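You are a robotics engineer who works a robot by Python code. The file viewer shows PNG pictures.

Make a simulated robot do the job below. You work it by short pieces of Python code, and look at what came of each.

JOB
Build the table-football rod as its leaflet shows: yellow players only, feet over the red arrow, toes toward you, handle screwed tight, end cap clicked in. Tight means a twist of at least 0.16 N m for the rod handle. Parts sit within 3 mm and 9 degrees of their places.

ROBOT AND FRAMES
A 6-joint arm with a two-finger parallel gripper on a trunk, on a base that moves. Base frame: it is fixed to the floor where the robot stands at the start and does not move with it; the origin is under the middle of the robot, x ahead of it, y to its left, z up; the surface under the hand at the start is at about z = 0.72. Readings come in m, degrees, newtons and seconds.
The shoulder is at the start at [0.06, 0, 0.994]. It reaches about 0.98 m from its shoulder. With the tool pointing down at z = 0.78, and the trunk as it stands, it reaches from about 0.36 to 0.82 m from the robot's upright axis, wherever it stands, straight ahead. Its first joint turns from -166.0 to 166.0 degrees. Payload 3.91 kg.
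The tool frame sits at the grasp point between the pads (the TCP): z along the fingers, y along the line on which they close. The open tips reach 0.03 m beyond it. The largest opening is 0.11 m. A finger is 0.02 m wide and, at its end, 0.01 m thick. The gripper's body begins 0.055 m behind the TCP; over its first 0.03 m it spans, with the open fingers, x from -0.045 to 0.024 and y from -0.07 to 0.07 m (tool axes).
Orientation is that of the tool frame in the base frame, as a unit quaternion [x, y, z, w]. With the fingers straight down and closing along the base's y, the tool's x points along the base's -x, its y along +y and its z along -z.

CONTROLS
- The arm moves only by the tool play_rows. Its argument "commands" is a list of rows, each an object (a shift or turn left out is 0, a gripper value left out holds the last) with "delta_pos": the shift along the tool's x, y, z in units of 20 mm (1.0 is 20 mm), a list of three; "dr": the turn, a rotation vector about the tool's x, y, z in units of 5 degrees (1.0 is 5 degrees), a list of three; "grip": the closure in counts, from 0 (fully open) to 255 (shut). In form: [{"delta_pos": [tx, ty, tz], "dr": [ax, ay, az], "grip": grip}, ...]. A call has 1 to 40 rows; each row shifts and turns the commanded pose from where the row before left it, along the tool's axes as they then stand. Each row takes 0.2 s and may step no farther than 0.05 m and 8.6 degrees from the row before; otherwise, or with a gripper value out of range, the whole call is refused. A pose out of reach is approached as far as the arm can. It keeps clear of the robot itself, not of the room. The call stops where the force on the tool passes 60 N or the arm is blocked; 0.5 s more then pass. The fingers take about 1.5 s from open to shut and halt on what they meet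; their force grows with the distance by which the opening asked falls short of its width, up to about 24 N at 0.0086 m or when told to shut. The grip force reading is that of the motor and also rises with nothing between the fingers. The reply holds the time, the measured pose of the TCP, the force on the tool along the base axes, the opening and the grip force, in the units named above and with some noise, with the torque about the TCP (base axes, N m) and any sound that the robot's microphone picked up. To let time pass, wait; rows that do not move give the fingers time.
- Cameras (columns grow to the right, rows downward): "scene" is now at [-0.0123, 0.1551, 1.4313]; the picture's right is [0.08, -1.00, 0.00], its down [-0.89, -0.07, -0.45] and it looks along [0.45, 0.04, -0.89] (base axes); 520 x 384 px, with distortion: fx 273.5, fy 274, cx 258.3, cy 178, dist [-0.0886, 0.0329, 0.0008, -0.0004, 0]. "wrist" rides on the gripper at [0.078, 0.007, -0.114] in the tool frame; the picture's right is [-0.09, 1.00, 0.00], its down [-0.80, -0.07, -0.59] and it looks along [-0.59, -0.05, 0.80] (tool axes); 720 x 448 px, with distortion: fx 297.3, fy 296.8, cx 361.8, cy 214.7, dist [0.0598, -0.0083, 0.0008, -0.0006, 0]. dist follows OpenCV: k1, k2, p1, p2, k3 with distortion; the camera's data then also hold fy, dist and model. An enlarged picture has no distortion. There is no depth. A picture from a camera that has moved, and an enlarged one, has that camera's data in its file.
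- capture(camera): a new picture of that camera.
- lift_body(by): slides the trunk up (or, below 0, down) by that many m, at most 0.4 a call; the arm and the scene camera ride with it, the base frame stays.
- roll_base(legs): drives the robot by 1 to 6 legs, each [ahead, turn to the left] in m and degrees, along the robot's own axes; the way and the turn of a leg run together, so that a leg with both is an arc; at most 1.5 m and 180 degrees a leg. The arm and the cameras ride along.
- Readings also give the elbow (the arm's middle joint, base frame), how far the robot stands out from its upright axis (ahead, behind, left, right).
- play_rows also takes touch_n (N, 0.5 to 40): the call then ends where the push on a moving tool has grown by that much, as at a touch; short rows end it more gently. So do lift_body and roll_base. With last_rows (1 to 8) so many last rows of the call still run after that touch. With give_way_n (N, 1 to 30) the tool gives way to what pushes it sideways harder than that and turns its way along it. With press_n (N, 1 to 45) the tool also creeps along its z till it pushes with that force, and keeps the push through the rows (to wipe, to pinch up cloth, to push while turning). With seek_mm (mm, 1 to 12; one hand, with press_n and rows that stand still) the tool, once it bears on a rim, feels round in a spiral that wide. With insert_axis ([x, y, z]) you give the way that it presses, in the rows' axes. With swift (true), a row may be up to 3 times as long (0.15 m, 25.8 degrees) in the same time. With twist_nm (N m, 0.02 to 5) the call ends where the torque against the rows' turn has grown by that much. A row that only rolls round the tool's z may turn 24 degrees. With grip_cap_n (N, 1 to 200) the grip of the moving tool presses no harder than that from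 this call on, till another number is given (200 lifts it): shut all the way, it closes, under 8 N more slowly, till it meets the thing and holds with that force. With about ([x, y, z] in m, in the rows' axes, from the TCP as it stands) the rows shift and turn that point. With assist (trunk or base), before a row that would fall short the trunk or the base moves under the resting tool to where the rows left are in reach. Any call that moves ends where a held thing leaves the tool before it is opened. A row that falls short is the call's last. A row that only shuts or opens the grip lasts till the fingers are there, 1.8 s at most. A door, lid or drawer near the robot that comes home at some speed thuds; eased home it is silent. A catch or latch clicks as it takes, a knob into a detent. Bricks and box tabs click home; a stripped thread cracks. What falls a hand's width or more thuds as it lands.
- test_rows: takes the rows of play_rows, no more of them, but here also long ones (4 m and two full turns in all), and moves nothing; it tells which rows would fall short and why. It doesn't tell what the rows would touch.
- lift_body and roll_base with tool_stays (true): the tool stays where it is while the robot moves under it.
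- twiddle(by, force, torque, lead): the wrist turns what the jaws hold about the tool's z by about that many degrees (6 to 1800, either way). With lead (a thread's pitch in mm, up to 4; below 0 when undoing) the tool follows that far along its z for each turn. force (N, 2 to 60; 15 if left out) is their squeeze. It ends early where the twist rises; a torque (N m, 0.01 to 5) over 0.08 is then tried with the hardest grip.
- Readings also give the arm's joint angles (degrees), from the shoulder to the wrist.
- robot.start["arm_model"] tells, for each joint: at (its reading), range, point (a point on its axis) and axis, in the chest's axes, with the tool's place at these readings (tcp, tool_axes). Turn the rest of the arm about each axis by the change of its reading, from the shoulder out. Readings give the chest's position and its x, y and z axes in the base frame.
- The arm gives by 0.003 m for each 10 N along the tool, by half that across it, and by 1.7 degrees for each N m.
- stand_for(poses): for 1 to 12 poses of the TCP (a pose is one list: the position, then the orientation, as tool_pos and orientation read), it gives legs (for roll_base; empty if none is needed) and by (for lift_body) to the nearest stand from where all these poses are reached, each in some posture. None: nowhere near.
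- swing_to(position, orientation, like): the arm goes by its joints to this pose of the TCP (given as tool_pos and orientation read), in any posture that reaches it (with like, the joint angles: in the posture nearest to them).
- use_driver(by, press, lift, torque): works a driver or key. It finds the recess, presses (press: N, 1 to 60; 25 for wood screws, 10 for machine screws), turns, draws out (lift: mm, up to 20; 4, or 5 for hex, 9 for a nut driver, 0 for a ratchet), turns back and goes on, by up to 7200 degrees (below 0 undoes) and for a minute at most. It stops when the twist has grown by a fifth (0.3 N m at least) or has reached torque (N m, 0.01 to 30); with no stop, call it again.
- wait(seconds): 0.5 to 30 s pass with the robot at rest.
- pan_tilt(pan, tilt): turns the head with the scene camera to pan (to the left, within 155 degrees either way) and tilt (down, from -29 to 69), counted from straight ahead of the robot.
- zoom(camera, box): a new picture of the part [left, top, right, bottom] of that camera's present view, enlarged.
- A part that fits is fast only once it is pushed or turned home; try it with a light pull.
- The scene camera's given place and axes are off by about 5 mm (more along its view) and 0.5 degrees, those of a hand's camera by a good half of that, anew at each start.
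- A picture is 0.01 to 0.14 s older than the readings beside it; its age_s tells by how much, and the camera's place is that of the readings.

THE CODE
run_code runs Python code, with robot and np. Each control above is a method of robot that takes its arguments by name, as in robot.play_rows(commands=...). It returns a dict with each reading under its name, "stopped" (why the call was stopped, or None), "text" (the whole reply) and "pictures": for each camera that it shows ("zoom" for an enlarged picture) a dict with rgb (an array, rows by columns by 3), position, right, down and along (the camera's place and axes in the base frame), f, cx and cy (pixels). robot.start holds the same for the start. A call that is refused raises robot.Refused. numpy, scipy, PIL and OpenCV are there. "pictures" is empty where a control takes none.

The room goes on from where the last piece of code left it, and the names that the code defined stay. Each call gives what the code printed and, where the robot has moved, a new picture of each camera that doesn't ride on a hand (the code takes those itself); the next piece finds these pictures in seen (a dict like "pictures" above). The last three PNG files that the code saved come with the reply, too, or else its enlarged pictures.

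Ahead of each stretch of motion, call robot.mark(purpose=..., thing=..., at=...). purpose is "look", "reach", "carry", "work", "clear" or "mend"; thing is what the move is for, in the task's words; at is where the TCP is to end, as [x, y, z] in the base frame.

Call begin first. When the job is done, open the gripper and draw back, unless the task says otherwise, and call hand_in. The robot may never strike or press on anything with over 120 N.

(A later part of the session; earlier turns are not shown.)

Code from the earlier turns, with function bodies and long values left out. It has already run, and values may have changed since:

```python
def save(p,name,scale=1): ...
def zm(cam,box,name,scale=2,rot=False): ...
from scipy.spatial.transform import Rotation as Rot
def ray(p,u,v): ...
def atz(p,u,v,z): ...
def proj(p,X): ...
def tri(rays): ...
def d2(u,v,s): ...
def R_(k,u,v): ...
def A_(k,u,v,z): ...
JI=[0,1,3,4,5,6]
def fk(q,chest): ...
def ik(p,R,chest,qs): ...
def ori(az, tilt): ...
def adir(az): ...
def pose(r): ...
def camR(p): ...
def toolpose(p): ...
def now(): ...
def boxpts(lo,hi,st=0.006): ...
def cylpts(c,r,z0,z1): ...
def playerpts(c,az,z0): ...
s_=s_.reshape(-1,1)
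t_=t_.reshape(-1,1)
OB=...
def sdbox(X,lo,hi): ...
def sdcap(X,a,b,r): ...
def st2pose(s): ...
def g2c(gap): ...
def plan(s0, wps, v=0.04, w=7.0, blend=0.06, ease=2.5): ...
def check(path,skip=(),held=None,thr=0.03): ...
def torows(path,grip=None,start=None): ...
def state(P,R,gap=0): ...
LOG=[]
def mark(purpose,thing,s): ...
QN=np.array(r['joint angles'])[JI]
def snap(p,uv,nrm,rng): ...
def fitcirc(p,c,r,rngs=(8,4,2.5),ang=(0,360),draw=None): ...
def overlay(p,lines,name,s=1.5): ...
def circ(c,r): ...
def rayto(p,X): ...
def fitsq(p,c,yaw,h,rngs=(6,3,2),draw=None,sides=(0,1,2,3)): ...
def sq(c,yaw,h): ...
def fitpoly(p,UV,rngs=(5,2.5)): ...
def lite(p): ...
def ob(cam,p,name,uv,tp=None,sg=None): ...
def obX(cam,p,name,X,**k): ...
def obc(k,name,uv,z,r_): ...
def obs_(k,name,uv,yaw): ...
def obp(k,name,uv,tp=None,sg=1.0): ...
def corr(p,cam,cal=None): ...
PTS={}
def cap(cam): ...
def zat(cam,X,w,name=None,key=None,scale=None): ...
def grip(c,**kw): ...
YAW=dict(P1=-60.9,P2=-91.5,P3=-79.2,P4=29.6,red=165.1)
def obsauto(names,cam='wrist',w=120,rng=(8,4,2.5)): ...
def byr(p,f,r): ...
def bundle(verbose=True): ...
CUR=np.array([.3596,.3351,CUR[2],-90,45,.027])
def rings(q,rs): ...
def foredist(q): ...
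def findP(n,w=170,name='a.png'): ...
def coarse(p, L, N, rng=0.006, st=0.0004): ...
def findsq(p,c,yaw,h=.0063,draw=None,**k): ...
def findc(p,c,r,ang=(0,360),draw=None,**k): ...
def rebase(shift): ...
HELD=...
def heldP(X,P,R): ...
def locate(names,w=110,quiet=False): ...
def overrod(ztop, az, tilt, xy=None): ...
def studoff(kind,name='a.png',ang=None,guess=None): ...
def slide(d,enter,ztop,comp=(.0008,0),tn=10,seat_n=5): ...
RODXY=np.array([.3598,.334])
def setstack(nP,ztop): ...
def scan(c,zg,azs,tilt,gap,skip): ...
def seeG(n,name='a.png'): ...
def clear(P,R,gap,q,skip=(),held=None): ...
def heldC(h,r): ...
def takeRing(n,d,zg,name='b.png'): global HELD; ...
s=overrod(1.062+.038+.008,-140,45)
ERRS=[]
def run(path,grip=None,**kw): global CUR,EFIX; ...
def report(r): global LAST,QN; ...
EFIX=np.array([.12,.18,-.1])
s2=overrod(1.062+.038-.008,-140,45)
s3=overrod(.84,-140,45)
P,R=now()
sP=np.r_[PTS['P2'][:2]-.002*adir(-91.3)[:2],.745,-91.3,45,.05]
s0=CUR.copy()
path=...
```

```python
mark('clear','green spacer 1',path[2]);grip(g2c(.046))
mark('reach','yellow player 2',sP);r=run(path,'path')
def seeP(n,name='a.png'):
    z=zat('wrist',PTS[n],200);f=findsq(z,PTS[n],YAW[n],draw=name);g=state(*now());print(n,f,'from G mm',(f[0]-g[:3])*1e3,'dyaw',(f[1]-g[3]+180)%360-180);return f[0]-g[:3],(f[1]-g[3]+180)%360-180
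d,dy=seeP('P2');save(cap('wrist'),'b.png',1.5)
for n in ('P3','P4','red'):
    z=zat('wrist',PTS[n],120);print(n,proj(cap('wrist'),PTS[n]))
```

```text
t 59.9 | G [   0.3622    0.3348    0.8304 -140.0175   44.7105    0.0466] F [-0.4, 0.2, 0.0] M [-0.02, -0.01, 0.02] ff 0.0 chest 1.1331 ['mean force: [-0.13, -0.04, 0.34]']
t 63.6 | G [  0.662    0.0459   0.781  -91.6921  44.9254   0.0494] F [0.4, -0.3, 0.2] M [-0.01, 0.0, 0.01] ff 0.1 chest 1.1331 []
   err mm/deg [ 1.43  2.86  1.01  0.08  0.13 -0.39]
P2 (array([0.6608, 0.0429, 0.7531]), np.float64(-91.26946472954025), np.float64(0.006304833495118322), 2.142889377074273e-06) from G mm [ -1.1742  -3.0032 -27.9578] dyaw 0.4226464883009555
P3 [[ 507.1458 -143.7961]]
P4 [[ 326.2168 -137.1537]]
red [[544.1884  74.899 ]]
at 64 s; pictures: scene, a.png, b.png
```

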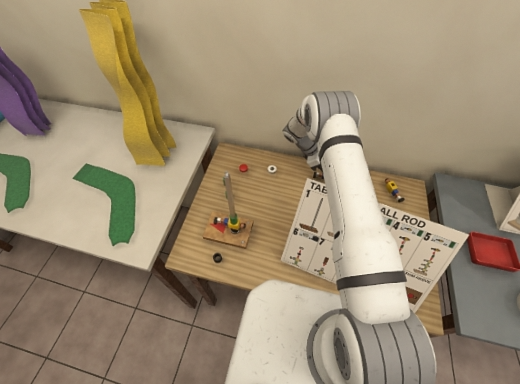

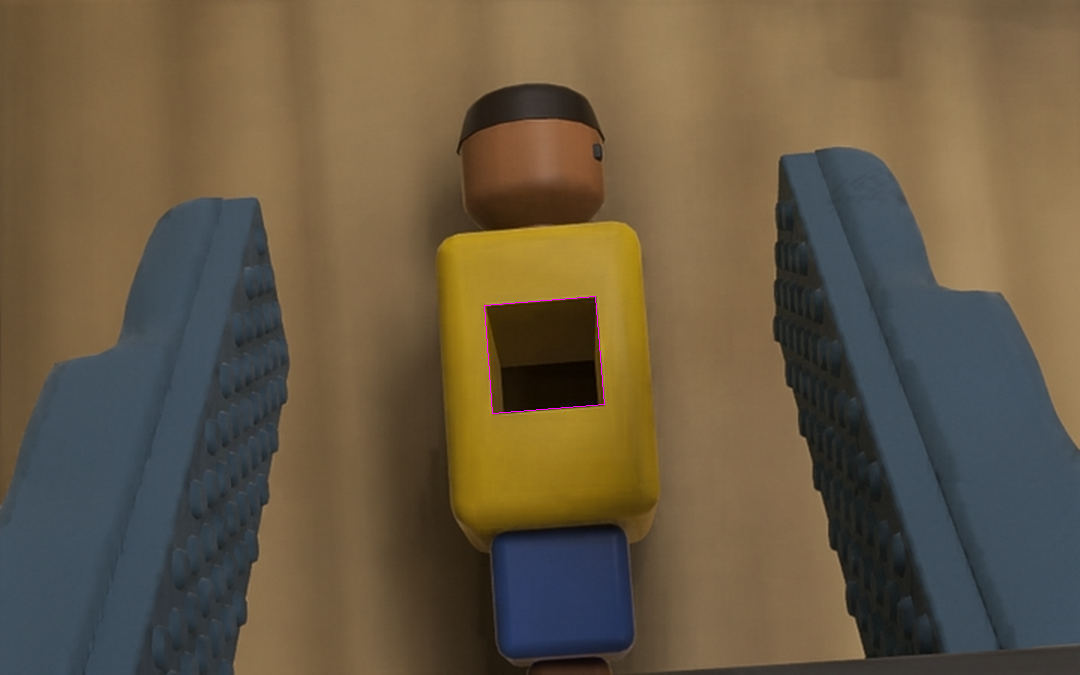

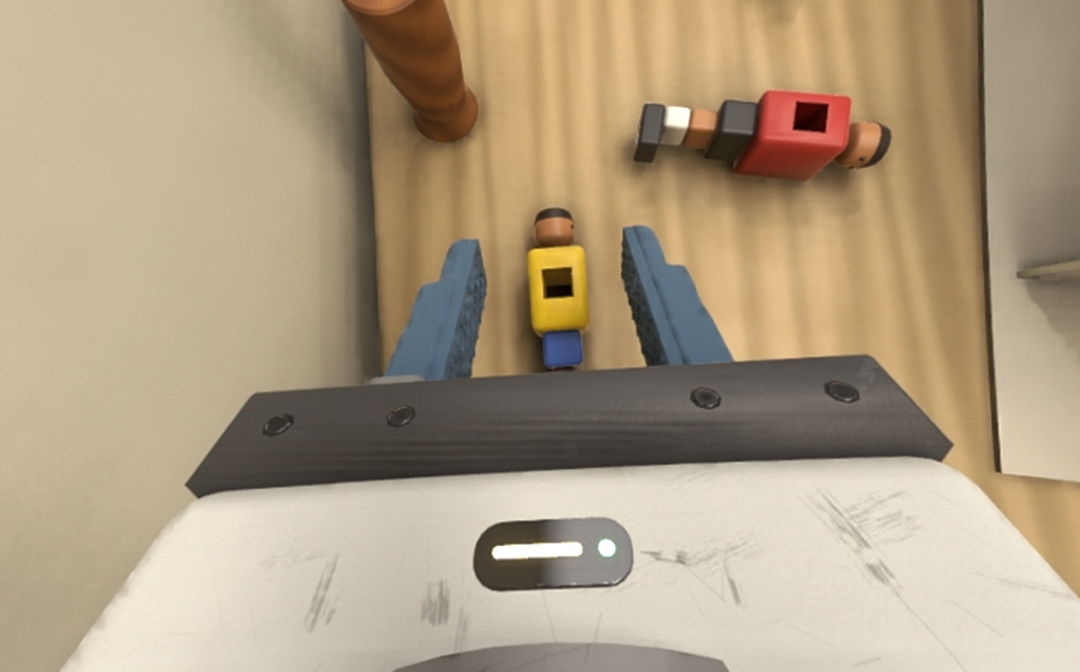

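```python
w=cap('wrist');print('plate',[atz(w,u/1.5,v/1.5,.723) for u,v in [(1000,472),(984,5),(1018,272)]])
z=zat('wrist',PTS['handle']*[1,1,0]+[0,0,.73],150);print('handle foot',findc(z,np.r_[PTS['handle'][:2],.7225],.0155,ang=(60,200)))
def takeP(n,d,dy,zg=.745,name='b.png',along=.002):
    global HELD,DYAW
    s=CUR+[d[0],d[1],0,dy*.5,0,0];s[:2]-=along*adir(s[3])[:2];s[2]=zg
    r=run(plan(CUR,[s],v=.014,ease=2))
    assert not r['stopped'] and abs(r['contact_force'][2])<4
    r=grip(255)
    z=zat('wrist',PTS[n],150);f=findsq(z,PTS[n],YAW[n],draw=name);P,R=now();HELD=R.T@(byr(z,f,.0063)-P);DYAW=(f[1]-state(P,R)[3]+90)%180-90;print(f,HELD,DYAW);OB.pop(n,None)
    assert .022<r['finger_gap']<.026
takeP('P2',d,dy)
s=overrod(1.062+.032+.006,-89.85-DYAW,45)
path=plan(CUR,[[.655,.06,.87,-91,45,.024],[.50,.28,1.125,-90,45,.024],s+[0,0,.035,0,0,0],s],blend=[.06,.08,.025])
check(path,held=heldP)
mark('carry','yellow player 2',s);r=run(path)
d=studoff('P',ang=(-50,50))
```

```text
plate [array([0.4893, 0.1341, 0.723 ]), array([ 0.4515, -0.0743,  0.723 ]), array([0.4634, 0.0525, 0.723 ])]
handle foot (array([ 0.7093, -0.0583,  0.7225]), np.float64(0.01672143394643012), 4.5009420341923095e-05)
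t 64.9 | G [  0.66     0.0416   0.7451 -91.0904  44.9579   0.0494] F [0.2, -0.1, -0.1] M [-0.04, 0.0, 0.05] ff 0.1 chest 1.1331 []
   err mm/deg [ 0.62 -0.37  0.14  0.04  0.12 -0.  ]
t 65.9 | G [  0.6596   0.0414   0.7455 -91.081   44.9572   0.0238] F [0.3, -0.9, 0.3] M [0.01, 0.0, 0.0] ff 24.0 chest 1.1331 ['mean force: [0.02, -0.01, 0.05]']
(array([0.6596, 0.0416, 0.7531]), np.float64(-91.06851598302354), np.float64(0.006309543432367367), 1.9545873279308394e-06) [ 0.0053 -0.      0.0144] 0.012486340185674294
19 rows; q range [-59.  32.  71. -48.  63. -40.] [-19.  75.  92. -22.  97. -25.] max step [3.7 4.5 2.7 2.3 3.7 3.2]
    rod (0.006, 'held', [0.36, 0.334, 1.092])
t 70.2 | G [  0.3586   0.3336   1.0908 -89.9942  44.9977   0.0238] F [-0.2, -0.3, -0.5] M [-0.01, -0.01, -0.01] ff 23.9 chest 1.1331 []
   err mm/deg [-1.12 -0.18 -1.48  0.   -0.06 -0.13]
hole [0.3587 0.3339 1.0988] yaw/r -90.0158 stud [0.3593 0.3346 1.062 ] 0.00415 off mm [  0.6865   0.6709 -36.7952] held [ 0.0054 -0.      0.0141]
at 70 s; pictures: scene, b.png, a.png
```

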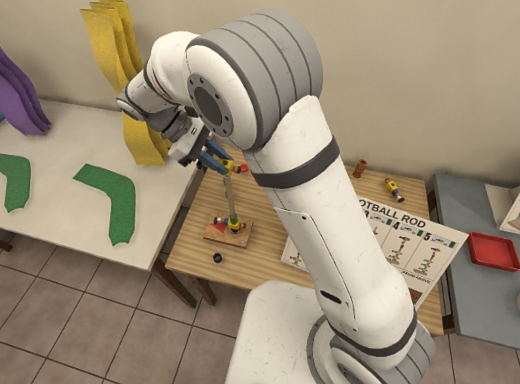

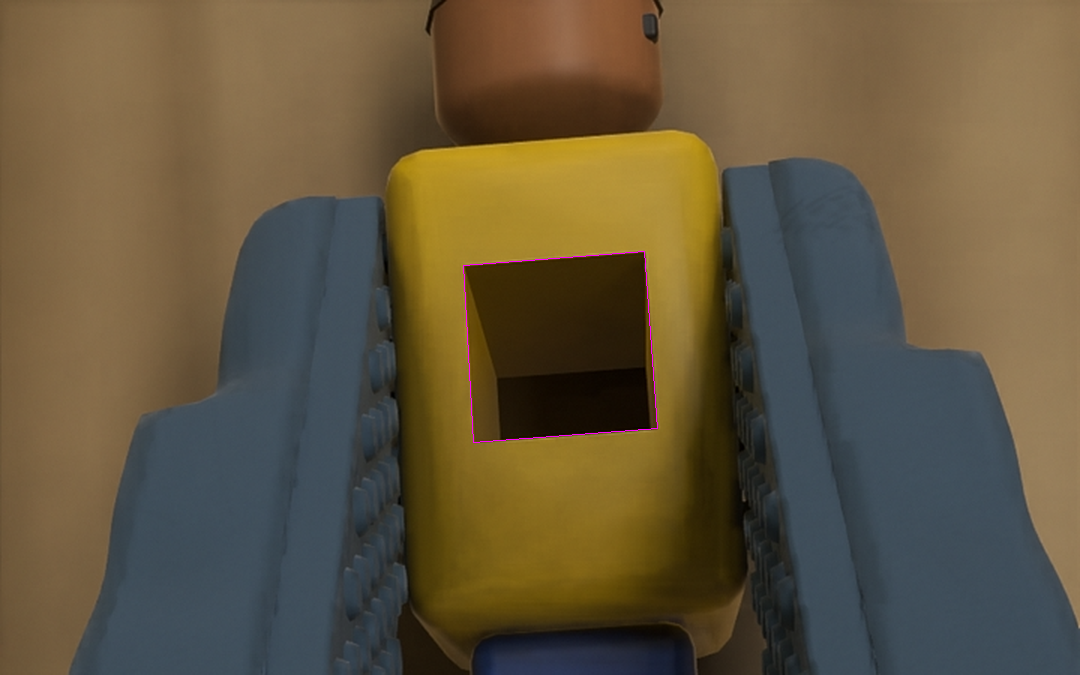

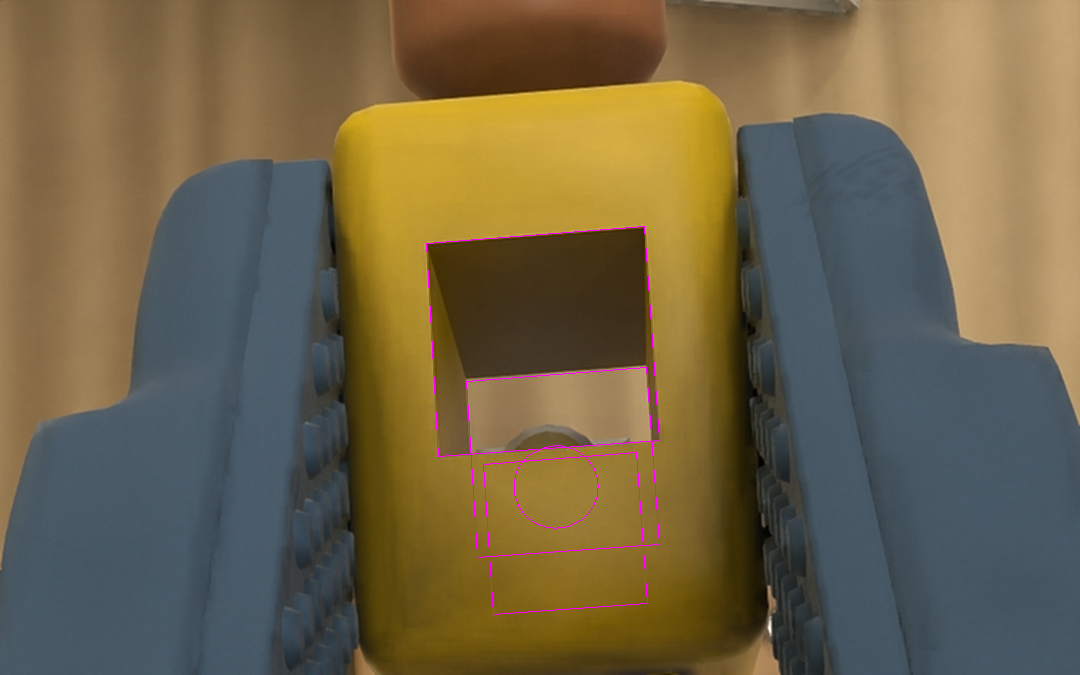

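```python
mark('carry','yellow player 2',overrod(.8725,-90,45))
ok=slide([.0006,-.0002],.040,.8725,comp=(0.0003,0),tn=12)
P,R=now();zat('wrist',P+R@HELD,200,'a.png');zat('scene',P+R@HELD,70,'b.png');
```

```text
t 72.3 | G [  0.3594   0.334    1.0518 -89.9567  44.9865   0.0238] F [0.4, 0.1, -0.4] M [0.01, -0.02, -0.01] ff 24.0 chest 1.1331 []
   err mm/deg [-0.91  0.35 -0.49  0.01 -0.05 -0.09]
t 75.1 | G [  0.3596   0.3333   0.8716 -89.9597  45.0113   0.0238] F [0.0, -0.1, -0.2] M [0.0, -0.01, 0.03] ff 23.9 chest 1.1331 []
   err mm/deg [-1.   -0.31 -0.17 -0.01 -0.07 -0.1 ]
t 76.5 | G [  0.3602   0.3335   0.8654 -89.9678  44.9403   0.0238] F [-0.8, -0.4, 0.8] M [0.06, 0.06, -0.01] ff 23.8 chest 1.133 ["stopped in row 5: the force on the tool changed by as much as was asked; the commanded pose now lies on the row's line, as far along as the tool got"]
top of part [0.3603 0.3337 0.8732] expected 0.8725
at 77 s; pictures: scene, a.png, b.png
```

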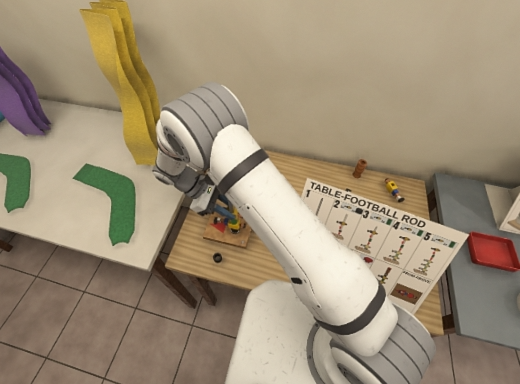

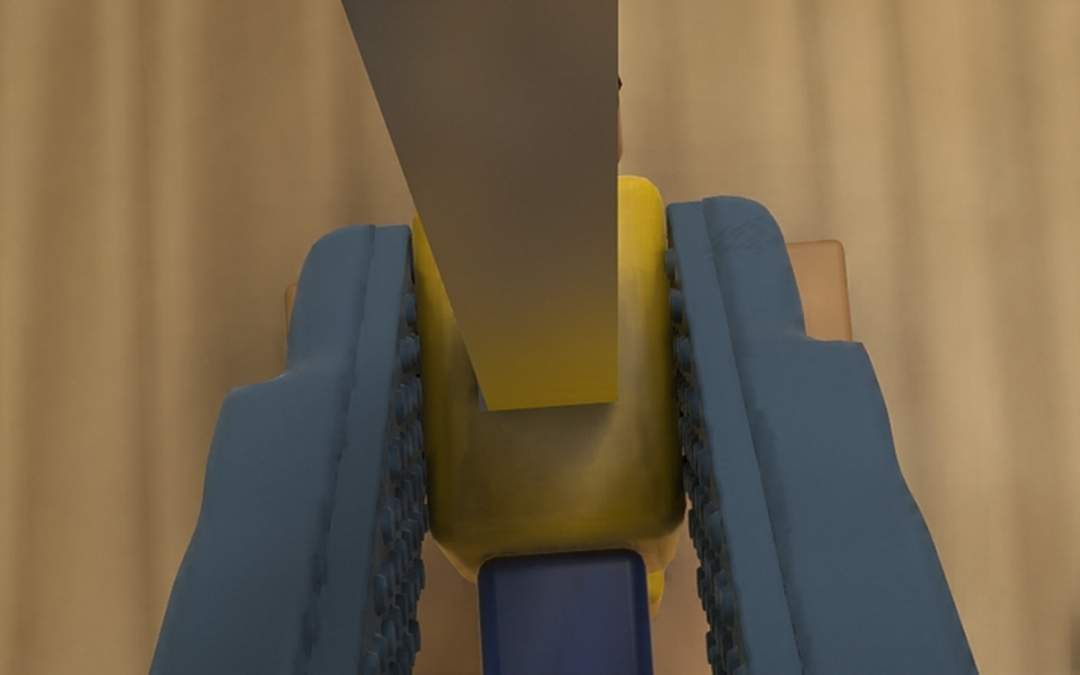

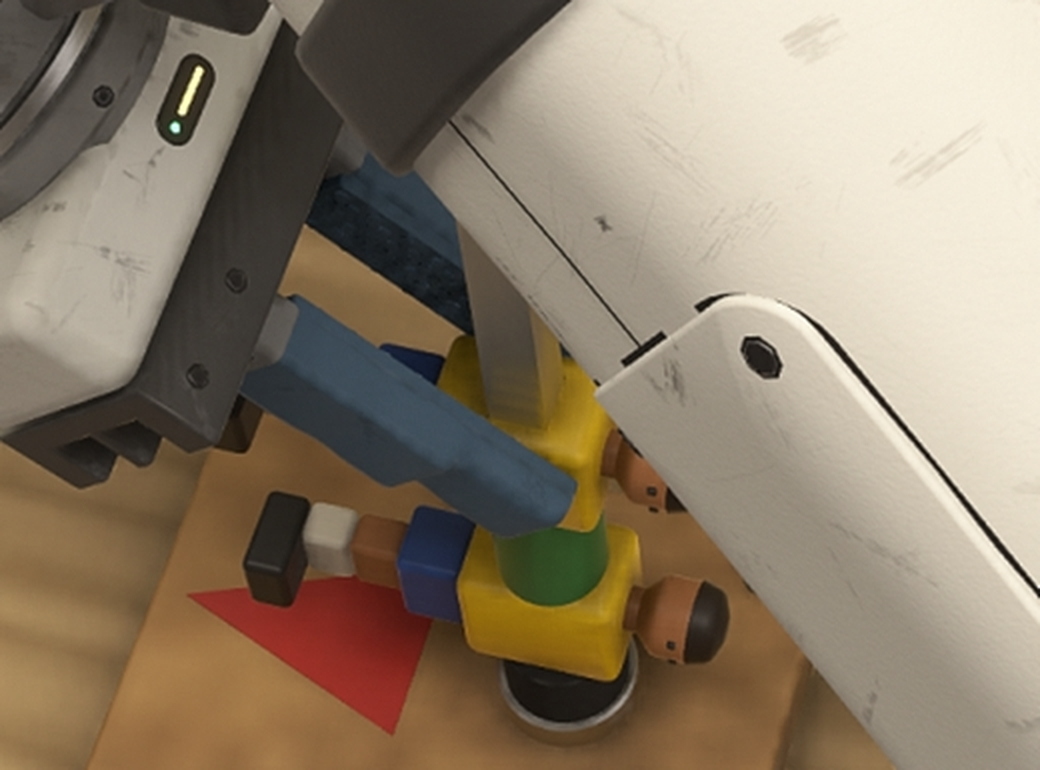

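```python
setstack(2,.873)
scan(PTS['G2'],.75,list(range(-200,-155,10))+list(range(-60,1,10)),45,.044,['G2'])
sG=np.r_[PTS['G2'][:2],.750,-175,45,.044]
s0=CUR.copy();s0[5]=.044
path=plan(s0,[[.362,.385,.915,-92,45,.044],[.45,.39,.91,-135,45,.044],sG+[0,0,.10,5,0,0],sG+[0,0,.03,0,0,0]],v=.03,blend=[.03,.05,.04])
check(np.vstack([path,sG]),thr=.05)
```

```text
-200 [-31.  80.  59.  34.  76.  32.] 0.0 [('G3', 0.004, 'fing'), ('cap', 0.043, 'body'), ('block', 0.054, 'fing'), ('ltab', 0.085, 'body')]
-190 [-32.  83.  51.  29.  83.  29.] 0.0 [('G3', 0.007, 'fing'), ('cap', 0.045, 'body'), ('block', 0.059, 'fing'), ('rod', 0.073, 'up')]
-180 [-34.  87.  43.  23.  90.  26.] 0.0 [('G3', 0.011, 'fing'), ('cap', 0.045, 'body'), ('rod', 0.051, 'up'), ('block', 0.064, 'fing')]
-170 [-36.  90.  35.  18.  96.  21.] 0.0 [('G3', 0.014, 'fing'), ('rod', 0.03, 'up'), ('cap', 0.041, 'body'), ('ltab', 0.048, 'body2')]
-160 [-38.  95.  26.  13. 103.  16.] 0.0 [('rod', 0.015, 'up'), ('G3', 0.017, 'body'), ('ltab', 0.029, 'body2'), ('cap', 0.035, 'body')]
-60 [-57.  76.  69. -43.  67. -34.] 0.0 [('ltab', -0.004, 'body2'), ('G3', 0.014, 'fing'), ('block', 0.033, 'body'), ('stack', 0.042, 'body')]
-50 [-58.  74.  76. -51.  60. -34.] 0.0 [('ltab', 0.002, 'body2'), ('G3', 0.014, 'fing'), ('stack', 0.03, 'body'), ('block', 0.031, 'body')]
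-40 [-59.  71.  83. -60.  54. -32.] 0.0 [('ltab', 0.003, 'body2'), ('G3', 0.014, 'fing'), ('stack', 0.015, 'body'), ('block', 0.031, 'body')]
-30 [-59.  69.  89. -71.  48. -29.] 0.0 [('stack', -0.002, 'body2'), ('ltab', 0.015, 'body2'), ('G3', 0.015, 'fing'), ('block', 0.031, 'body')]
-20 [-58.  68.  95. -84.  44. -25.] 0.0 [('stack', -0.012, 'wrist'), ('G3', 0.019, 'fing'), ('ltab', 0.029, 'body2'), ('block', 0.031, 'body')]
-10 [-58.  66. 100. -98.  41. -19.] 0.0 [('stack', -0.033, 'wrist'), ('rod', 0.022, 'body2'), ('G3', 0.023, 'fing'), ('block', 0.031, 'body')]
0 [ -56.   65.  105. -114.   40.  -13.] 0.0 [('stack', -0.046, 'wrist'), ('rod', 0.001, 'body2'), ('G3', 0.029, 'fing'), ('block', 0.031, 'body')]
18 rows; q range [-60.  56.  39. -22.  74. -17.] [-35.  89.  91.  21. 101.  23.] max step [2.5 4.5 5.4 3.6 5.1 4.2]
    rod (0.015, 'fing', [0.361, 0.341, 0.873])
    rod/arm (0.018, 'cam', [0.361, 0.341, 0.873])
    G2 (0.009, 'fing', [0.488, 0.398, 0.75])
    G3 (0.013, 'fing', [0.488, 0.398, 0.75])
    cap (0.043, 'body', [0.488, 0.398, 0.75])
    stack (0.005, 'fing', [0.361, 0.341, 0.873])
    stack/arm (0.033, 'body', [0.361, 0.341, 0.873])
at 77 s; pictures: none, as the robot has not moved
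```

```python
mark('clear','yellow player 2',path[3]);grip(g2c(.044))
mark('reach','green spacer 2',sG);r=run(path)
d=seeG('G2');zat('scene',[.5,.4,.78],90,'b.png');
```

```text
t 77.3 | G [  0.3612   0.3311   0.8653 -89.9543  45.0124   0.0435] F [0.4, -0.6, -0.6] M [-0.01, -0.02, 0.01] ff 0.0 chest 1.1331 ['mean force: [-0.28, 0.29, 0.2]']
t 81.1 | G [   0.4861    0.3986    0.7824 -175.0323   44.7604    0.0435] F [-0.3, -0.3, 0.5] M [-0.02, 0.01, -0.03] ff 0.0 chest 1.1331 []
   err mm/deg [-1.36  0.14  2.35 -0.3  -0.27 -0.03]
G2 (array([0.488 , 0.3969, 0.759 ]), np.float64(0.008804838445324942), 6.575094480022747e-07) [0.4876 0.3968 0.7571] from G mm [  1.9009  -1.7067 -23.3527]
at 81 s; pictures: scene, a.png, b.png
```

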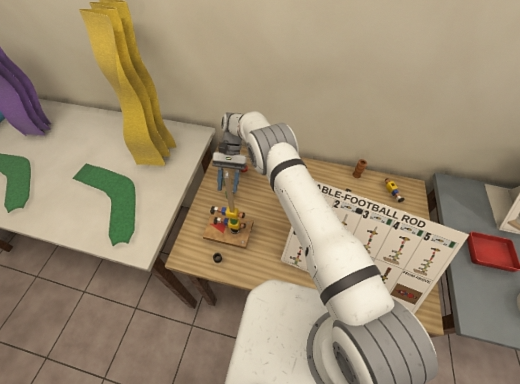

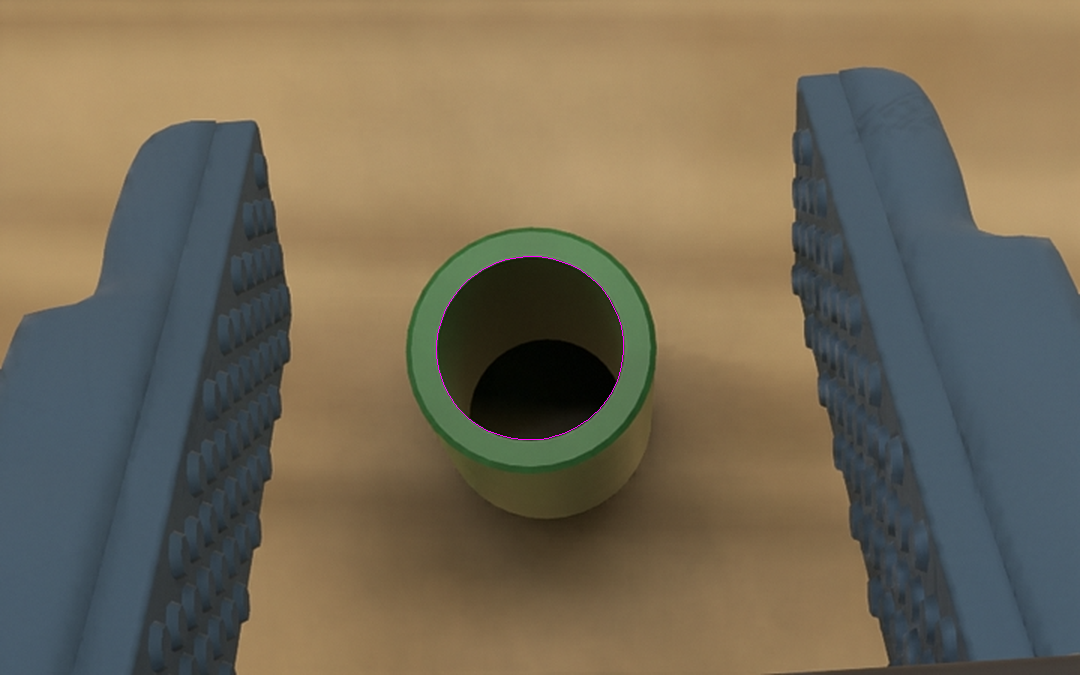

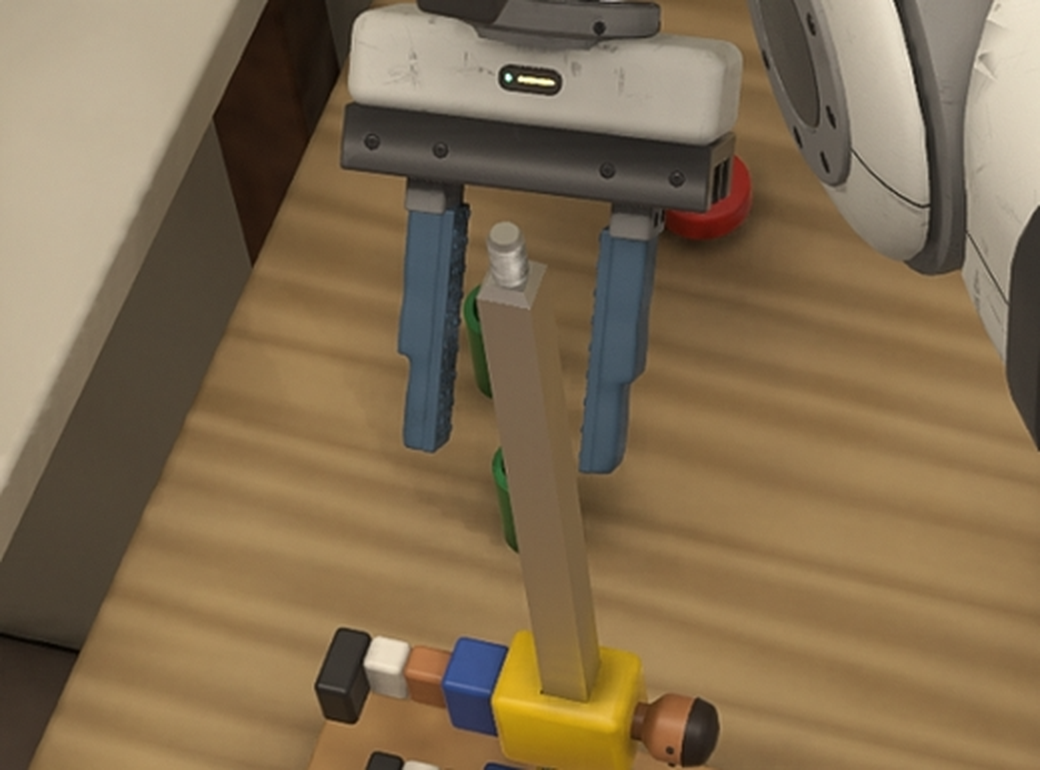

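```python
r=takeRing('G2',d-[.001,0,0],.751)
assert .021<r['finger_gap']<.025
s=overrod(1.062+.038+.008,-150,45);s2=overrod(1.062+.038-.008,-150,45);s3=overrod(.9105,-150,45)
path=plan(CUR,[[.48,.392,.85,-174,45,.024],[.43,.36,1.13,-158,45,.024],s+[0,0,.03,0,0,0],s],blend=[.05,.05,.02])
path=np.vstack([path,plan(s,[s2],v=.006,ease=1)])
check(np.vstack([path[:-3],plan(s2,[s3])]));check(path[:-3],held=heldC(.038,.012))
```

```text
t 82.3 | G [   0.4892    0.398     0.7507 -174.9989   44.7477    0.0435] F [0.1, 1.1, 0.0] M [0.03, 0.03, 0.0] ff 0.2 chest 1.1331 []
   err mm/deg [ 0.75  1.19 -0.27 -0.2  -0.27  0.  ]
t 83.2 | G [   0.4896    0.3981    0.7511 -175.0093   44.7725    0.0231] F [0.2, -0.1, 0.0] M [0.0, -0.02, 0.01] ff 23.9 chest 1.1331 ['mean force: [0.33, -0.12, 0.3]']
(array([0.4887, 0.398 , 0.759 ]), np.float64(0.008822373437412276), 3.571823834223019e-06) [ 0.0056 -0.0001  0.0162]
22 rows; q range [-43.  36.  42.   9.  82.   8.] [-35.  86.  89.  21. 109.  23.] max step [2.2 5.4 8.4 1.7 3.6 2.6]
    rod (0.006, 'fing', [0.361, 0.335, 0.904])
    rod/arm (0.013, 'cam', [0.361, 0.335, 0.904])
    G3 (0.023, 'fing', [0.487, 0.396, 0.764])
    stack (0.015, 'fing', [0.361, 0.335, 0.904])
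15 rows; q range [-43.  36.  42.  10.  92.  11.] [-35.  86.  86.  21. 109.  23.] max step [2.2 5.4 8.4 1.7 3.5 2.6]
    rod (0.005, 'held', [0.361, 0.335, 1.098])
    G3 (0.023, 'fing', [0.487, 0.396, 0.764])
at 83 s; pictures: scene, b.png
```

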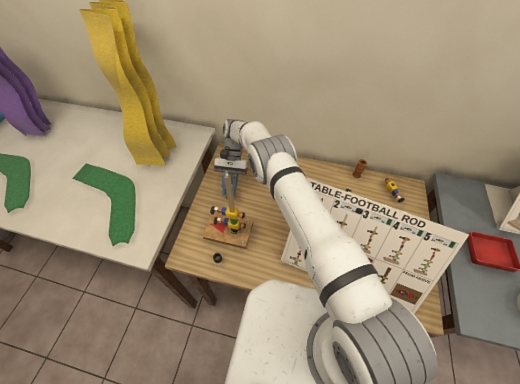

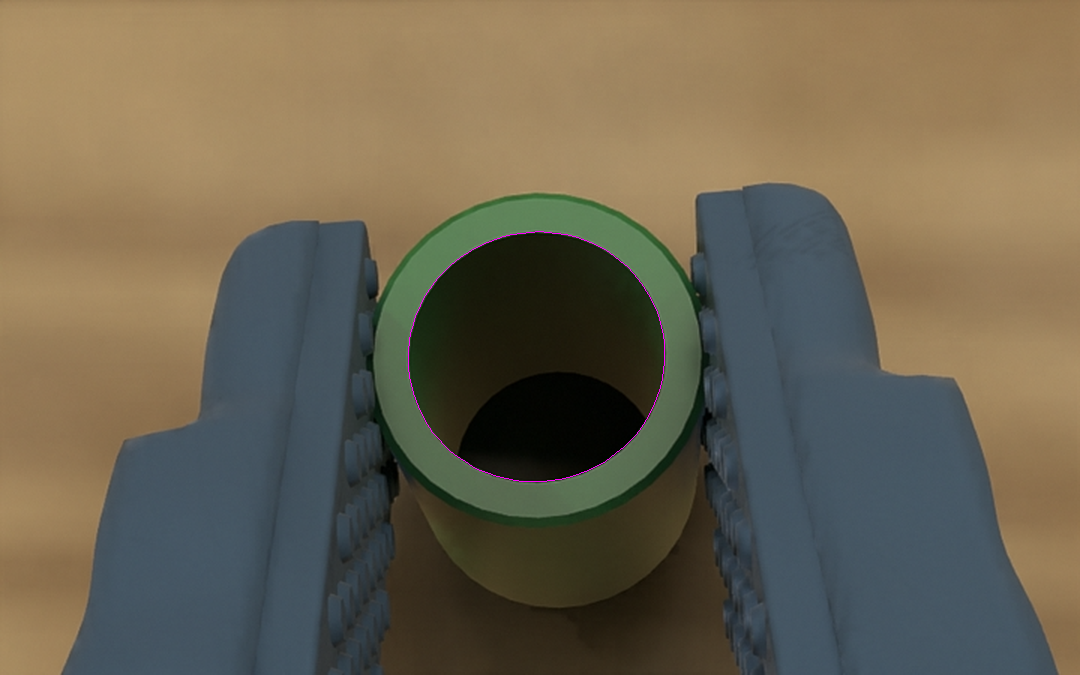

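```python
def studoff(kind,name='a.png',ang=None,guess=None):
    P,R=now();c=P+R@HELD;st=state(P,R);z=zat('wrist',c,125,None,'wt')
    if kind=='P': f=findsq(z,c,st[3],rng=.0016);hole=byr(z,f,.0063);L=[sq(hole,f[1],.0063),sq(hole-[0,0,.032],f[1],.0063)]
    else: f=findc(z,c,.0089,rng=.0016);hole=byr(z,f,.0089);L=[circ(hole,.0089),circ(hole-[0,0,kind],.0089)]
    ang=ang or (-80,80);ang=(st[3]+ang[0],st[3]+ang[1])
    if guess is None: g=findc(z,np.r_[RODXY,1.062],.003,ang=ang,rng=.0016,st=.0002)
    else: g=fitcirc(z,A_('wt',*guess,1.062),.003,rngs=(3,2),ang=ang)
    t=g[0]
    if g[1]>.0035: t=atz(z,*proj(z,t)[0],1.0603);t[2]=1.062
    overlay(z,L+[circ(t,.003),sq(t-[0,0,.0165],0.2,.006)],name)
    print('hole',hole,'yaw/r',np.round(f[1],4),'stud',t,round(g[1],5),'off mm',(t-hole)*1e3,'held',R.T@(hole-P));return t-hole
mark('carry','green spacer 2',s3);r=run(path)
d=studoff(.038)
```

```text
t 87.2 | G [   0.3599    0.3366    1.0858 -150.1197   44.6229    0.0231] F [0.7, -0.2, 0.2] M [0.04, 0.0, 0.01] ff 23.9 chest 1.1331 []
   err mm/deg [-0.95  1.89  0.52  0.12 -0.37 -0.12]
hole [0.3589 0.3359 1.0927] yaw/r 0.0089 stud [0.3601 0.3356 1.062 ] 0.00342 off mm [  1.1892  -0.3681 -30.6952] held [ 0.0057 -0.0001  0.016 ]
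at 87 s; pictures: scene, a.png
```

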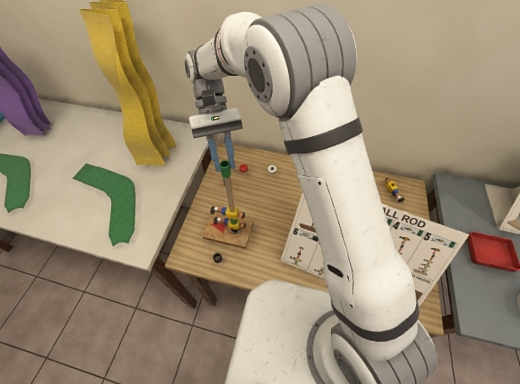

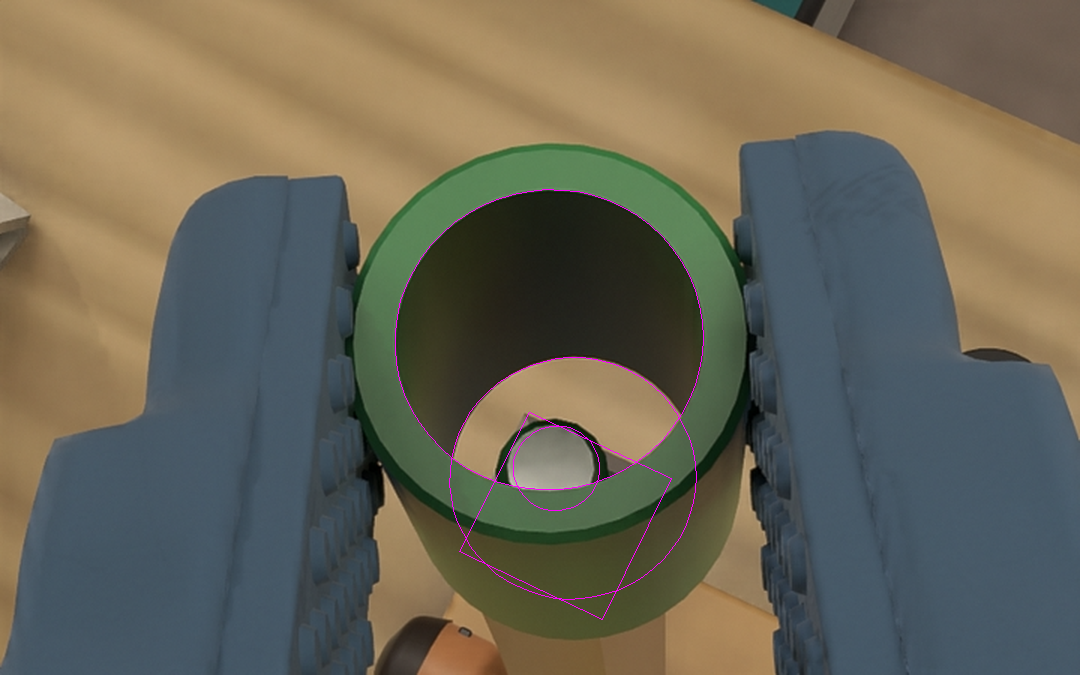

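```python
ok=slide([.0006,-.0004],.028,.9108,comp=(0,0),tn=12)
P,R=now();zat('scene',P+R@HELD,80,'b.png')
setstack(2,.911)
OB['back']=np.array([0.488,0.134,0.72])+s_*np.array([-0.072,-0.405,0])+t_*np.array([-0.043,0.007,0.268])
PTS['P3'][:2]=.552,-.170;PTS['P4'][:2]=.672,-.189;PTS['handle'][:2]=.709,-.0595
OB['handle']=cylpts(PTS['handle'],.017,.72,.801);OB['P3']=playerpts(PTS['P3'],-79.2,.721);OB['P4']=playerpts(PTS['P4'],29.6,.721);OB['red']=playerpts([.551,-.016],165.2,.721)
sP=np.r_[PTS['P3'][:2]-.002*adir(-79.2)[:2],.745,-79.2,44,.048]
s0=CUR.copy();s0[5]=.046
path=plan(s0,[[.40,.357,.925,-148,45,.046],[.56,.25,.93,-120,45,.048],[.60,-.02,.89,-92,44,.048],sP+[.003,.01,.085,0,0,0],sP+[0,0,.035,0,0,0]],v=.038,blend=[.025,.1,.1,.04])
check(np.vstack([path,sP]),thr=.05)
```

```text
t 88.9 | G [   0.3599    0.3363    1.056  -150.1387   44.7127    0.0231] F [-0.2, -0.3, -0.3] M [-0.03, 0.01, 0.04] ff 23.9 chest 1.1331 []
   err mm/deg [-1.52  1.95 -1.33  0.18 -0.23 -0.14]
t 91.3 | G [   0.36      0.3343    0.9108 -150.2256   44.8465    0.0231] F [-3.1, 2.9, 0.1] M [0.07, 0.04, -0.09] ff 23.8 chest 1.1331 []
   err mm/deg [-1.39 -0.06 -0.35  0.2  -0.06 -0.23]
t 92.9 | G [   0.3607    0.3336    0.9038 -150.1345   44.6837    0.0231] F [-1.0, 0.5, 0.8] M [-0.07, 0.0, 0.01] ff 23.8 chest 1.133 ["stopped in row 5: the force on the tool changed by as much as was asked; the commanded pose now lies on the row's line, as far along as the tool got"]
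top of part [0.3597 0.3329 0.9104] expected 0.9108
22 rows; q range [-43.  52.  67. -95.  43. -34.] [  2.  65. 113.   9.  95.   8.] max step [3.6 4.9 5.9 9.3 4.9 5.6]
    leaf (0.048, 'fore', [0.552, -0.168, 0.745])
    back (0.03, 'body2', [0.552, -0.168, 0.745])
    rod (0.016, 'fing', [0.371, 0.34, 0.909])
    rod/arm (0.025, 'cam', [0.371, 0.34, 0.909])
    P3 (0.008, 'fing', [0.552, -0.168, 0.745])
    P4 (0.043, 'fing', [0.552, -0.168, 0.745])
    red (0.037, 'body', [0.552, -0.168, 0.745])
    stack (0.009, 'fing', [0.371, 0.34, 0.909])
at 93 s; pictures: scene, b.png
```

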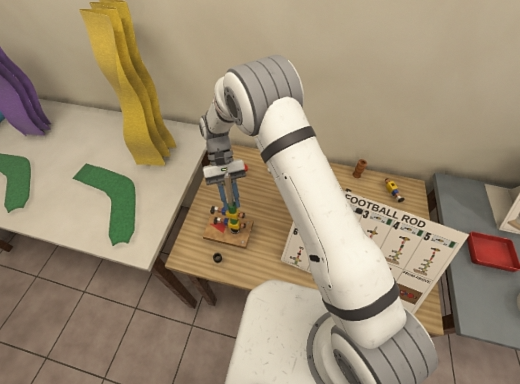

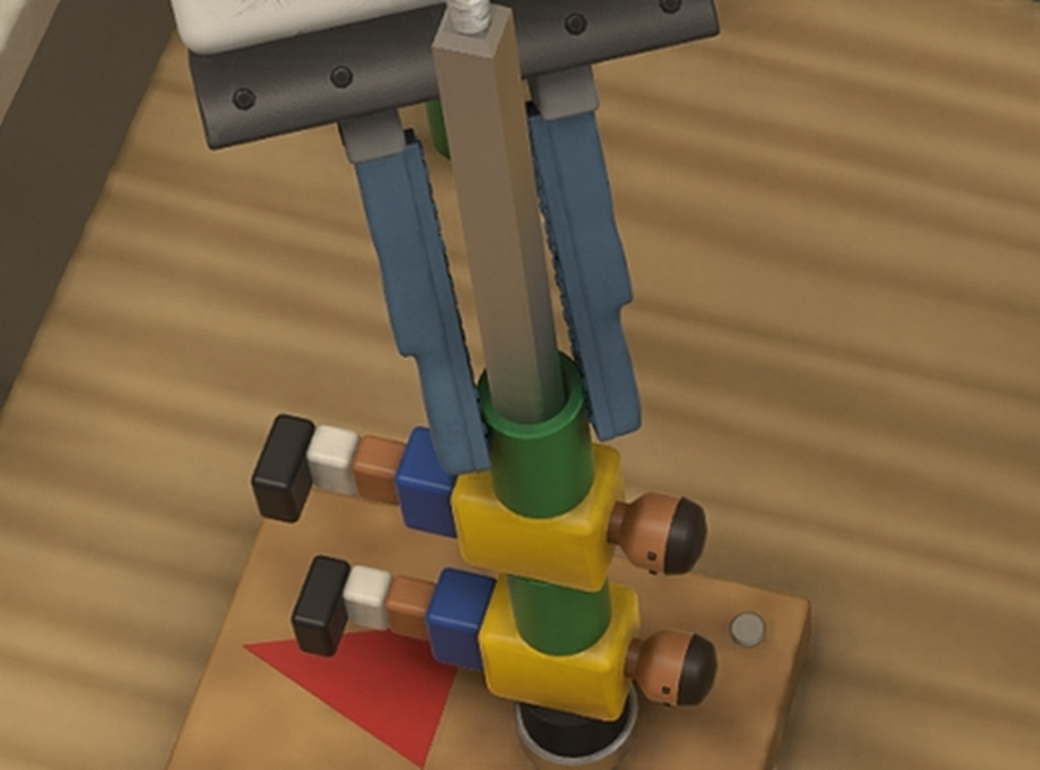

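```python
mark('clear','green spacer 2',path[2]);grip(g2c(.046))
mark('reach','yellow player 3',sP);r=run(path,'path')
d,dy=seeP('P3');save(cap('wrist'),'b.png',1.5)
z=zat('wrist',PTS['P4'],150);f=findsq(z,PTS['P4'],YAW['P4']);print('P4',f)
```

```text
t 93.6 | G [   0.3609    0.3337    0.9035 -150.1331   44.7022    0.0457] F [-0.2, -0.2, -0.3] M [0.0, -0.01, 0.02] ff 0.1 chest 1.1331 ['mean force: [-0.19, 0.08, 0.53]']
t 98.2 | G [  0.5533  -0.1675   0.7822 -79.1985  43.9385   0.0489] F [0.6, -0.5, 0.6] M [0.01, -0.01, -0.02] ff 0.1 chest 1.1331 []
   err mm/deg [ 1.71  0.53  2.18  0.07 -0.02  0.  ]
P3 (array([ 0.5552, -0.1709,  0.7531]), np.float64(-79.39954625553649), np.float64(0.00628935868145245), 1.679064205737605e-06) from G mm [  1.8782  -3.4373 -29.1078] dyaw -0.20101925387652386
P4 (array([ 0.6744, -0.1895,  0.7531]), np.float64(29.474122266087363), np.float64(0.006320812626437072), 1.039215368390644e-06)
at 98 s; pictures: scene, a.png, b.png
```

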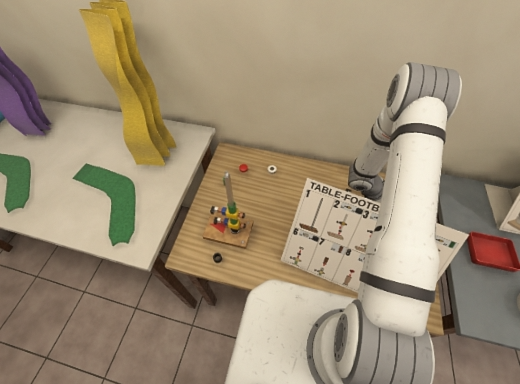

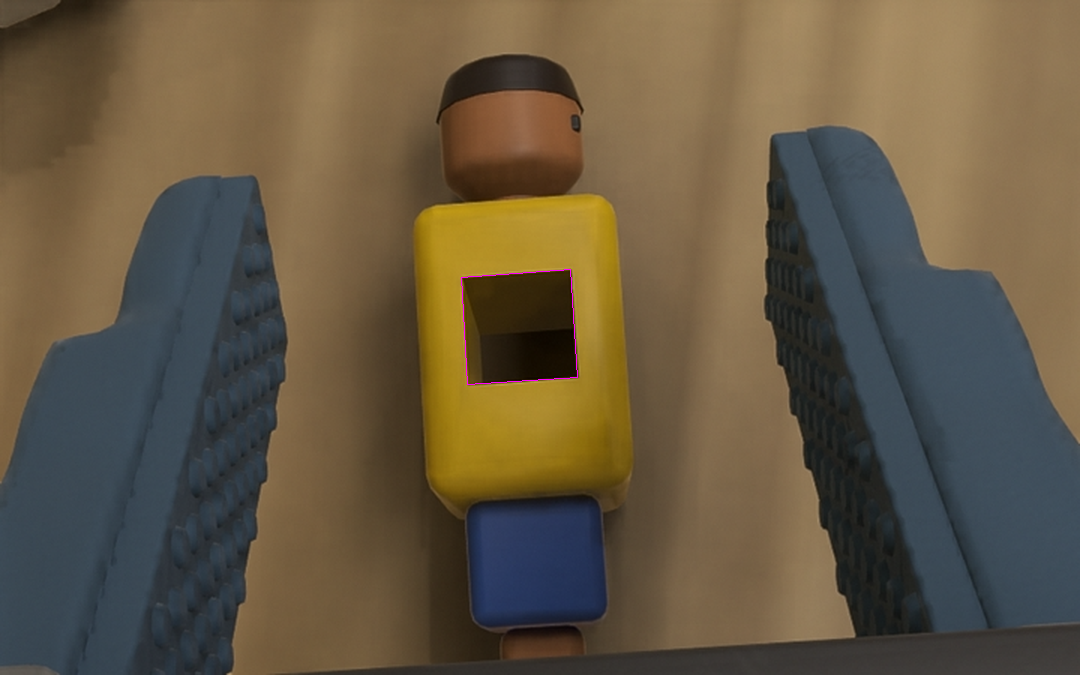

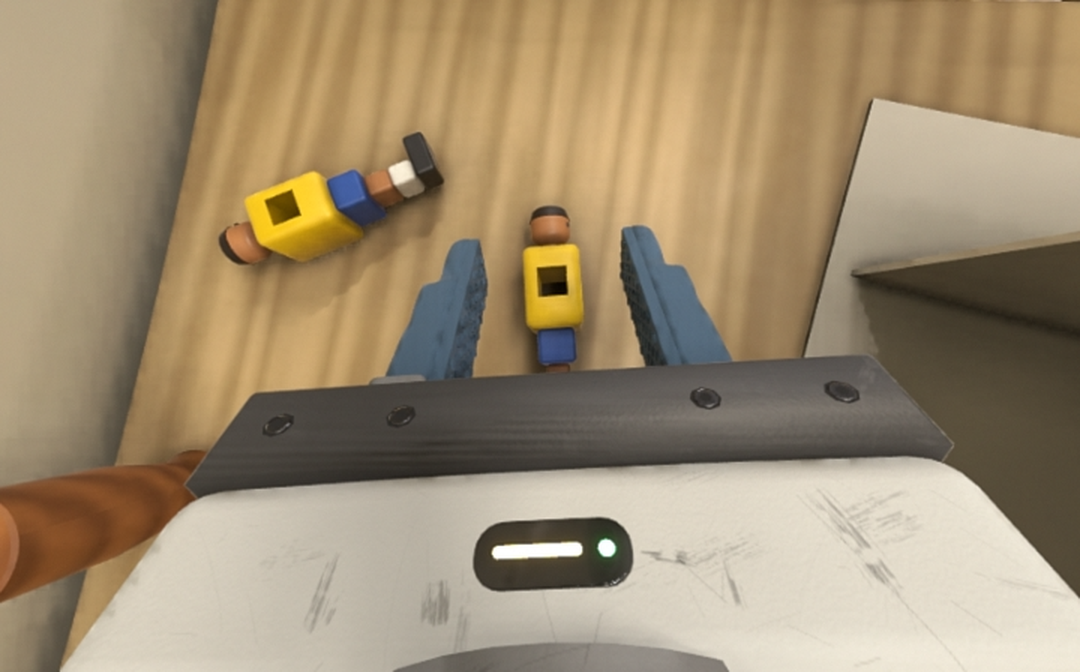

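```python
PTS['P4'][:2]=.6738,-.1893
takeP('P3',d,dy,along=.003)
s=overrod(1.062+.032+.007,-89.85-DYAW,44)
path=plan(CUR,[[.565,-.15,.87,-81,44,.024],[.56,.08,1.04,-87,44,.024],[.47,.29,1.13,-90,44,.024],s+[0,0,.035,0,0,0],s],blend=[.06,.1,.08,.025])
check(path,held=heldP,thr=.05)
```

```text
t 99.5 | G [  0.5517  -0.1701   0.7459 -79.1923  43.868    0.0489] F [-0.2, 0.8, 0.0] M [-0.01, 0.01, 0.01] ff 0.1 chest 1.1331 []
   err mm/deg [-1.26 -1.55  0.94  0.16 -0.12  0.11]
t 100.2 | G [  0.552   -0.17     0.7455 -79.1855  43.8617   0.0235] F [0.2, -0.2, 0.6] M [-0.01, -0.01, 0.01] ff 23.8 chest 1.1331 ['mean force: [0.12, -0.14, -0.09]']
(array([ 0.5525, -0.172 ,  0.7531]), np.float64(-79.07823517015964), np.float64(0.006265695697985621), 1.165077841532719e-06) [ 0.0063 -0.0001  0.0167] 0.10729353960870469
22 rows; q range [-59.  32.  86. -93.  43. -42.] [  2.  63. 113. -21.  97. -12.] max step [3.7 5.  3.3 6.4 4.3 5.1]
    back (0.034, 'body2', [0.554, -0.167, 0.758])
    rod (0.007, 'held', [0.36, 0.336, 1.094])
    P4 (0.035, 'held', [0.554, -0.167, 0.758])
    red (0.045, 'body', [0.554, -0.167, 0.758])
at 100 s; pictures: scene, b.png
```

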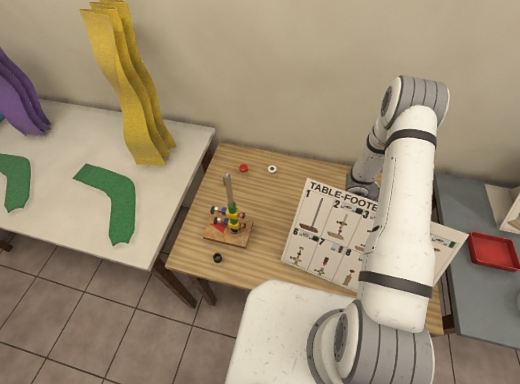

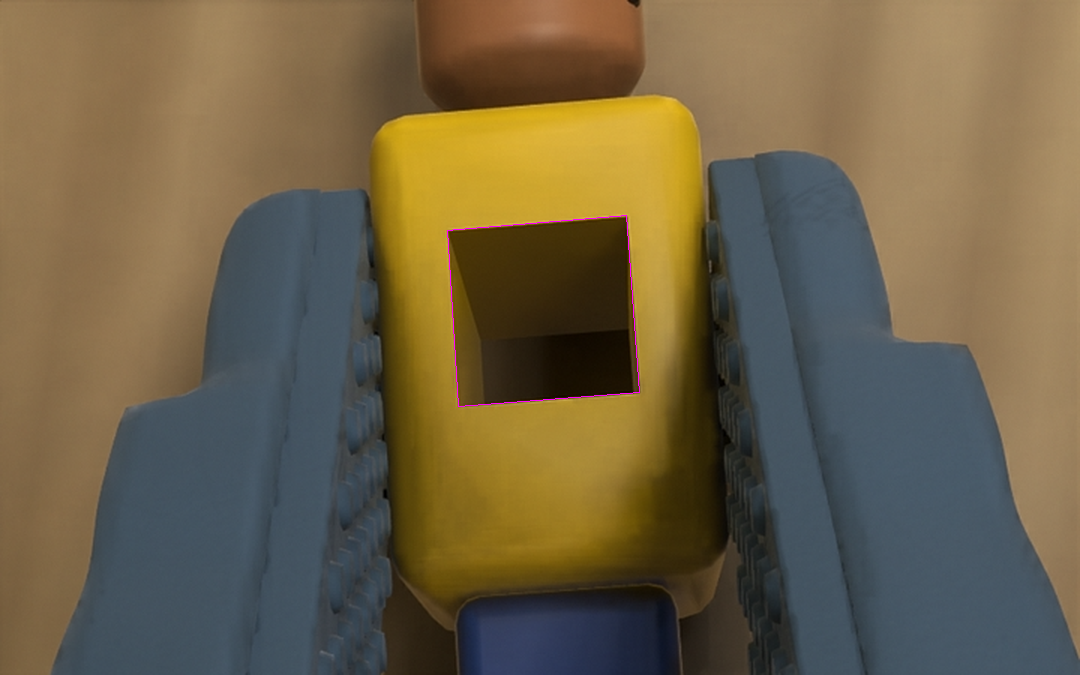

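```python
mark('carry','yellow player 3',overrod(.9428,-90,44));r=run(path)
d=studoff('P',ang=(-45,45))
```

```text
t 105.1 | G [  0.3583   0.3367   1.0938 -89.9169  44.0807   0.0236] F [0.4, 0.1, 0.2] M [0.02, -0.02, 0.03] ff 24.3 chest 1.1331 []
   err mm/deg [-1.4   0.51 -0.47 -0.08 -0.14  0.04]
hole [0.3583 0.3346 1.1008] yaw/r -89.8655 stud [0.3598 0.3354 1.062 ] 0.00566 off mm [  1.4486   0.7835 -38.8486] held [ 0.0065 -0.      0.0164]
at 105 s; pictures: scene, a.png
```

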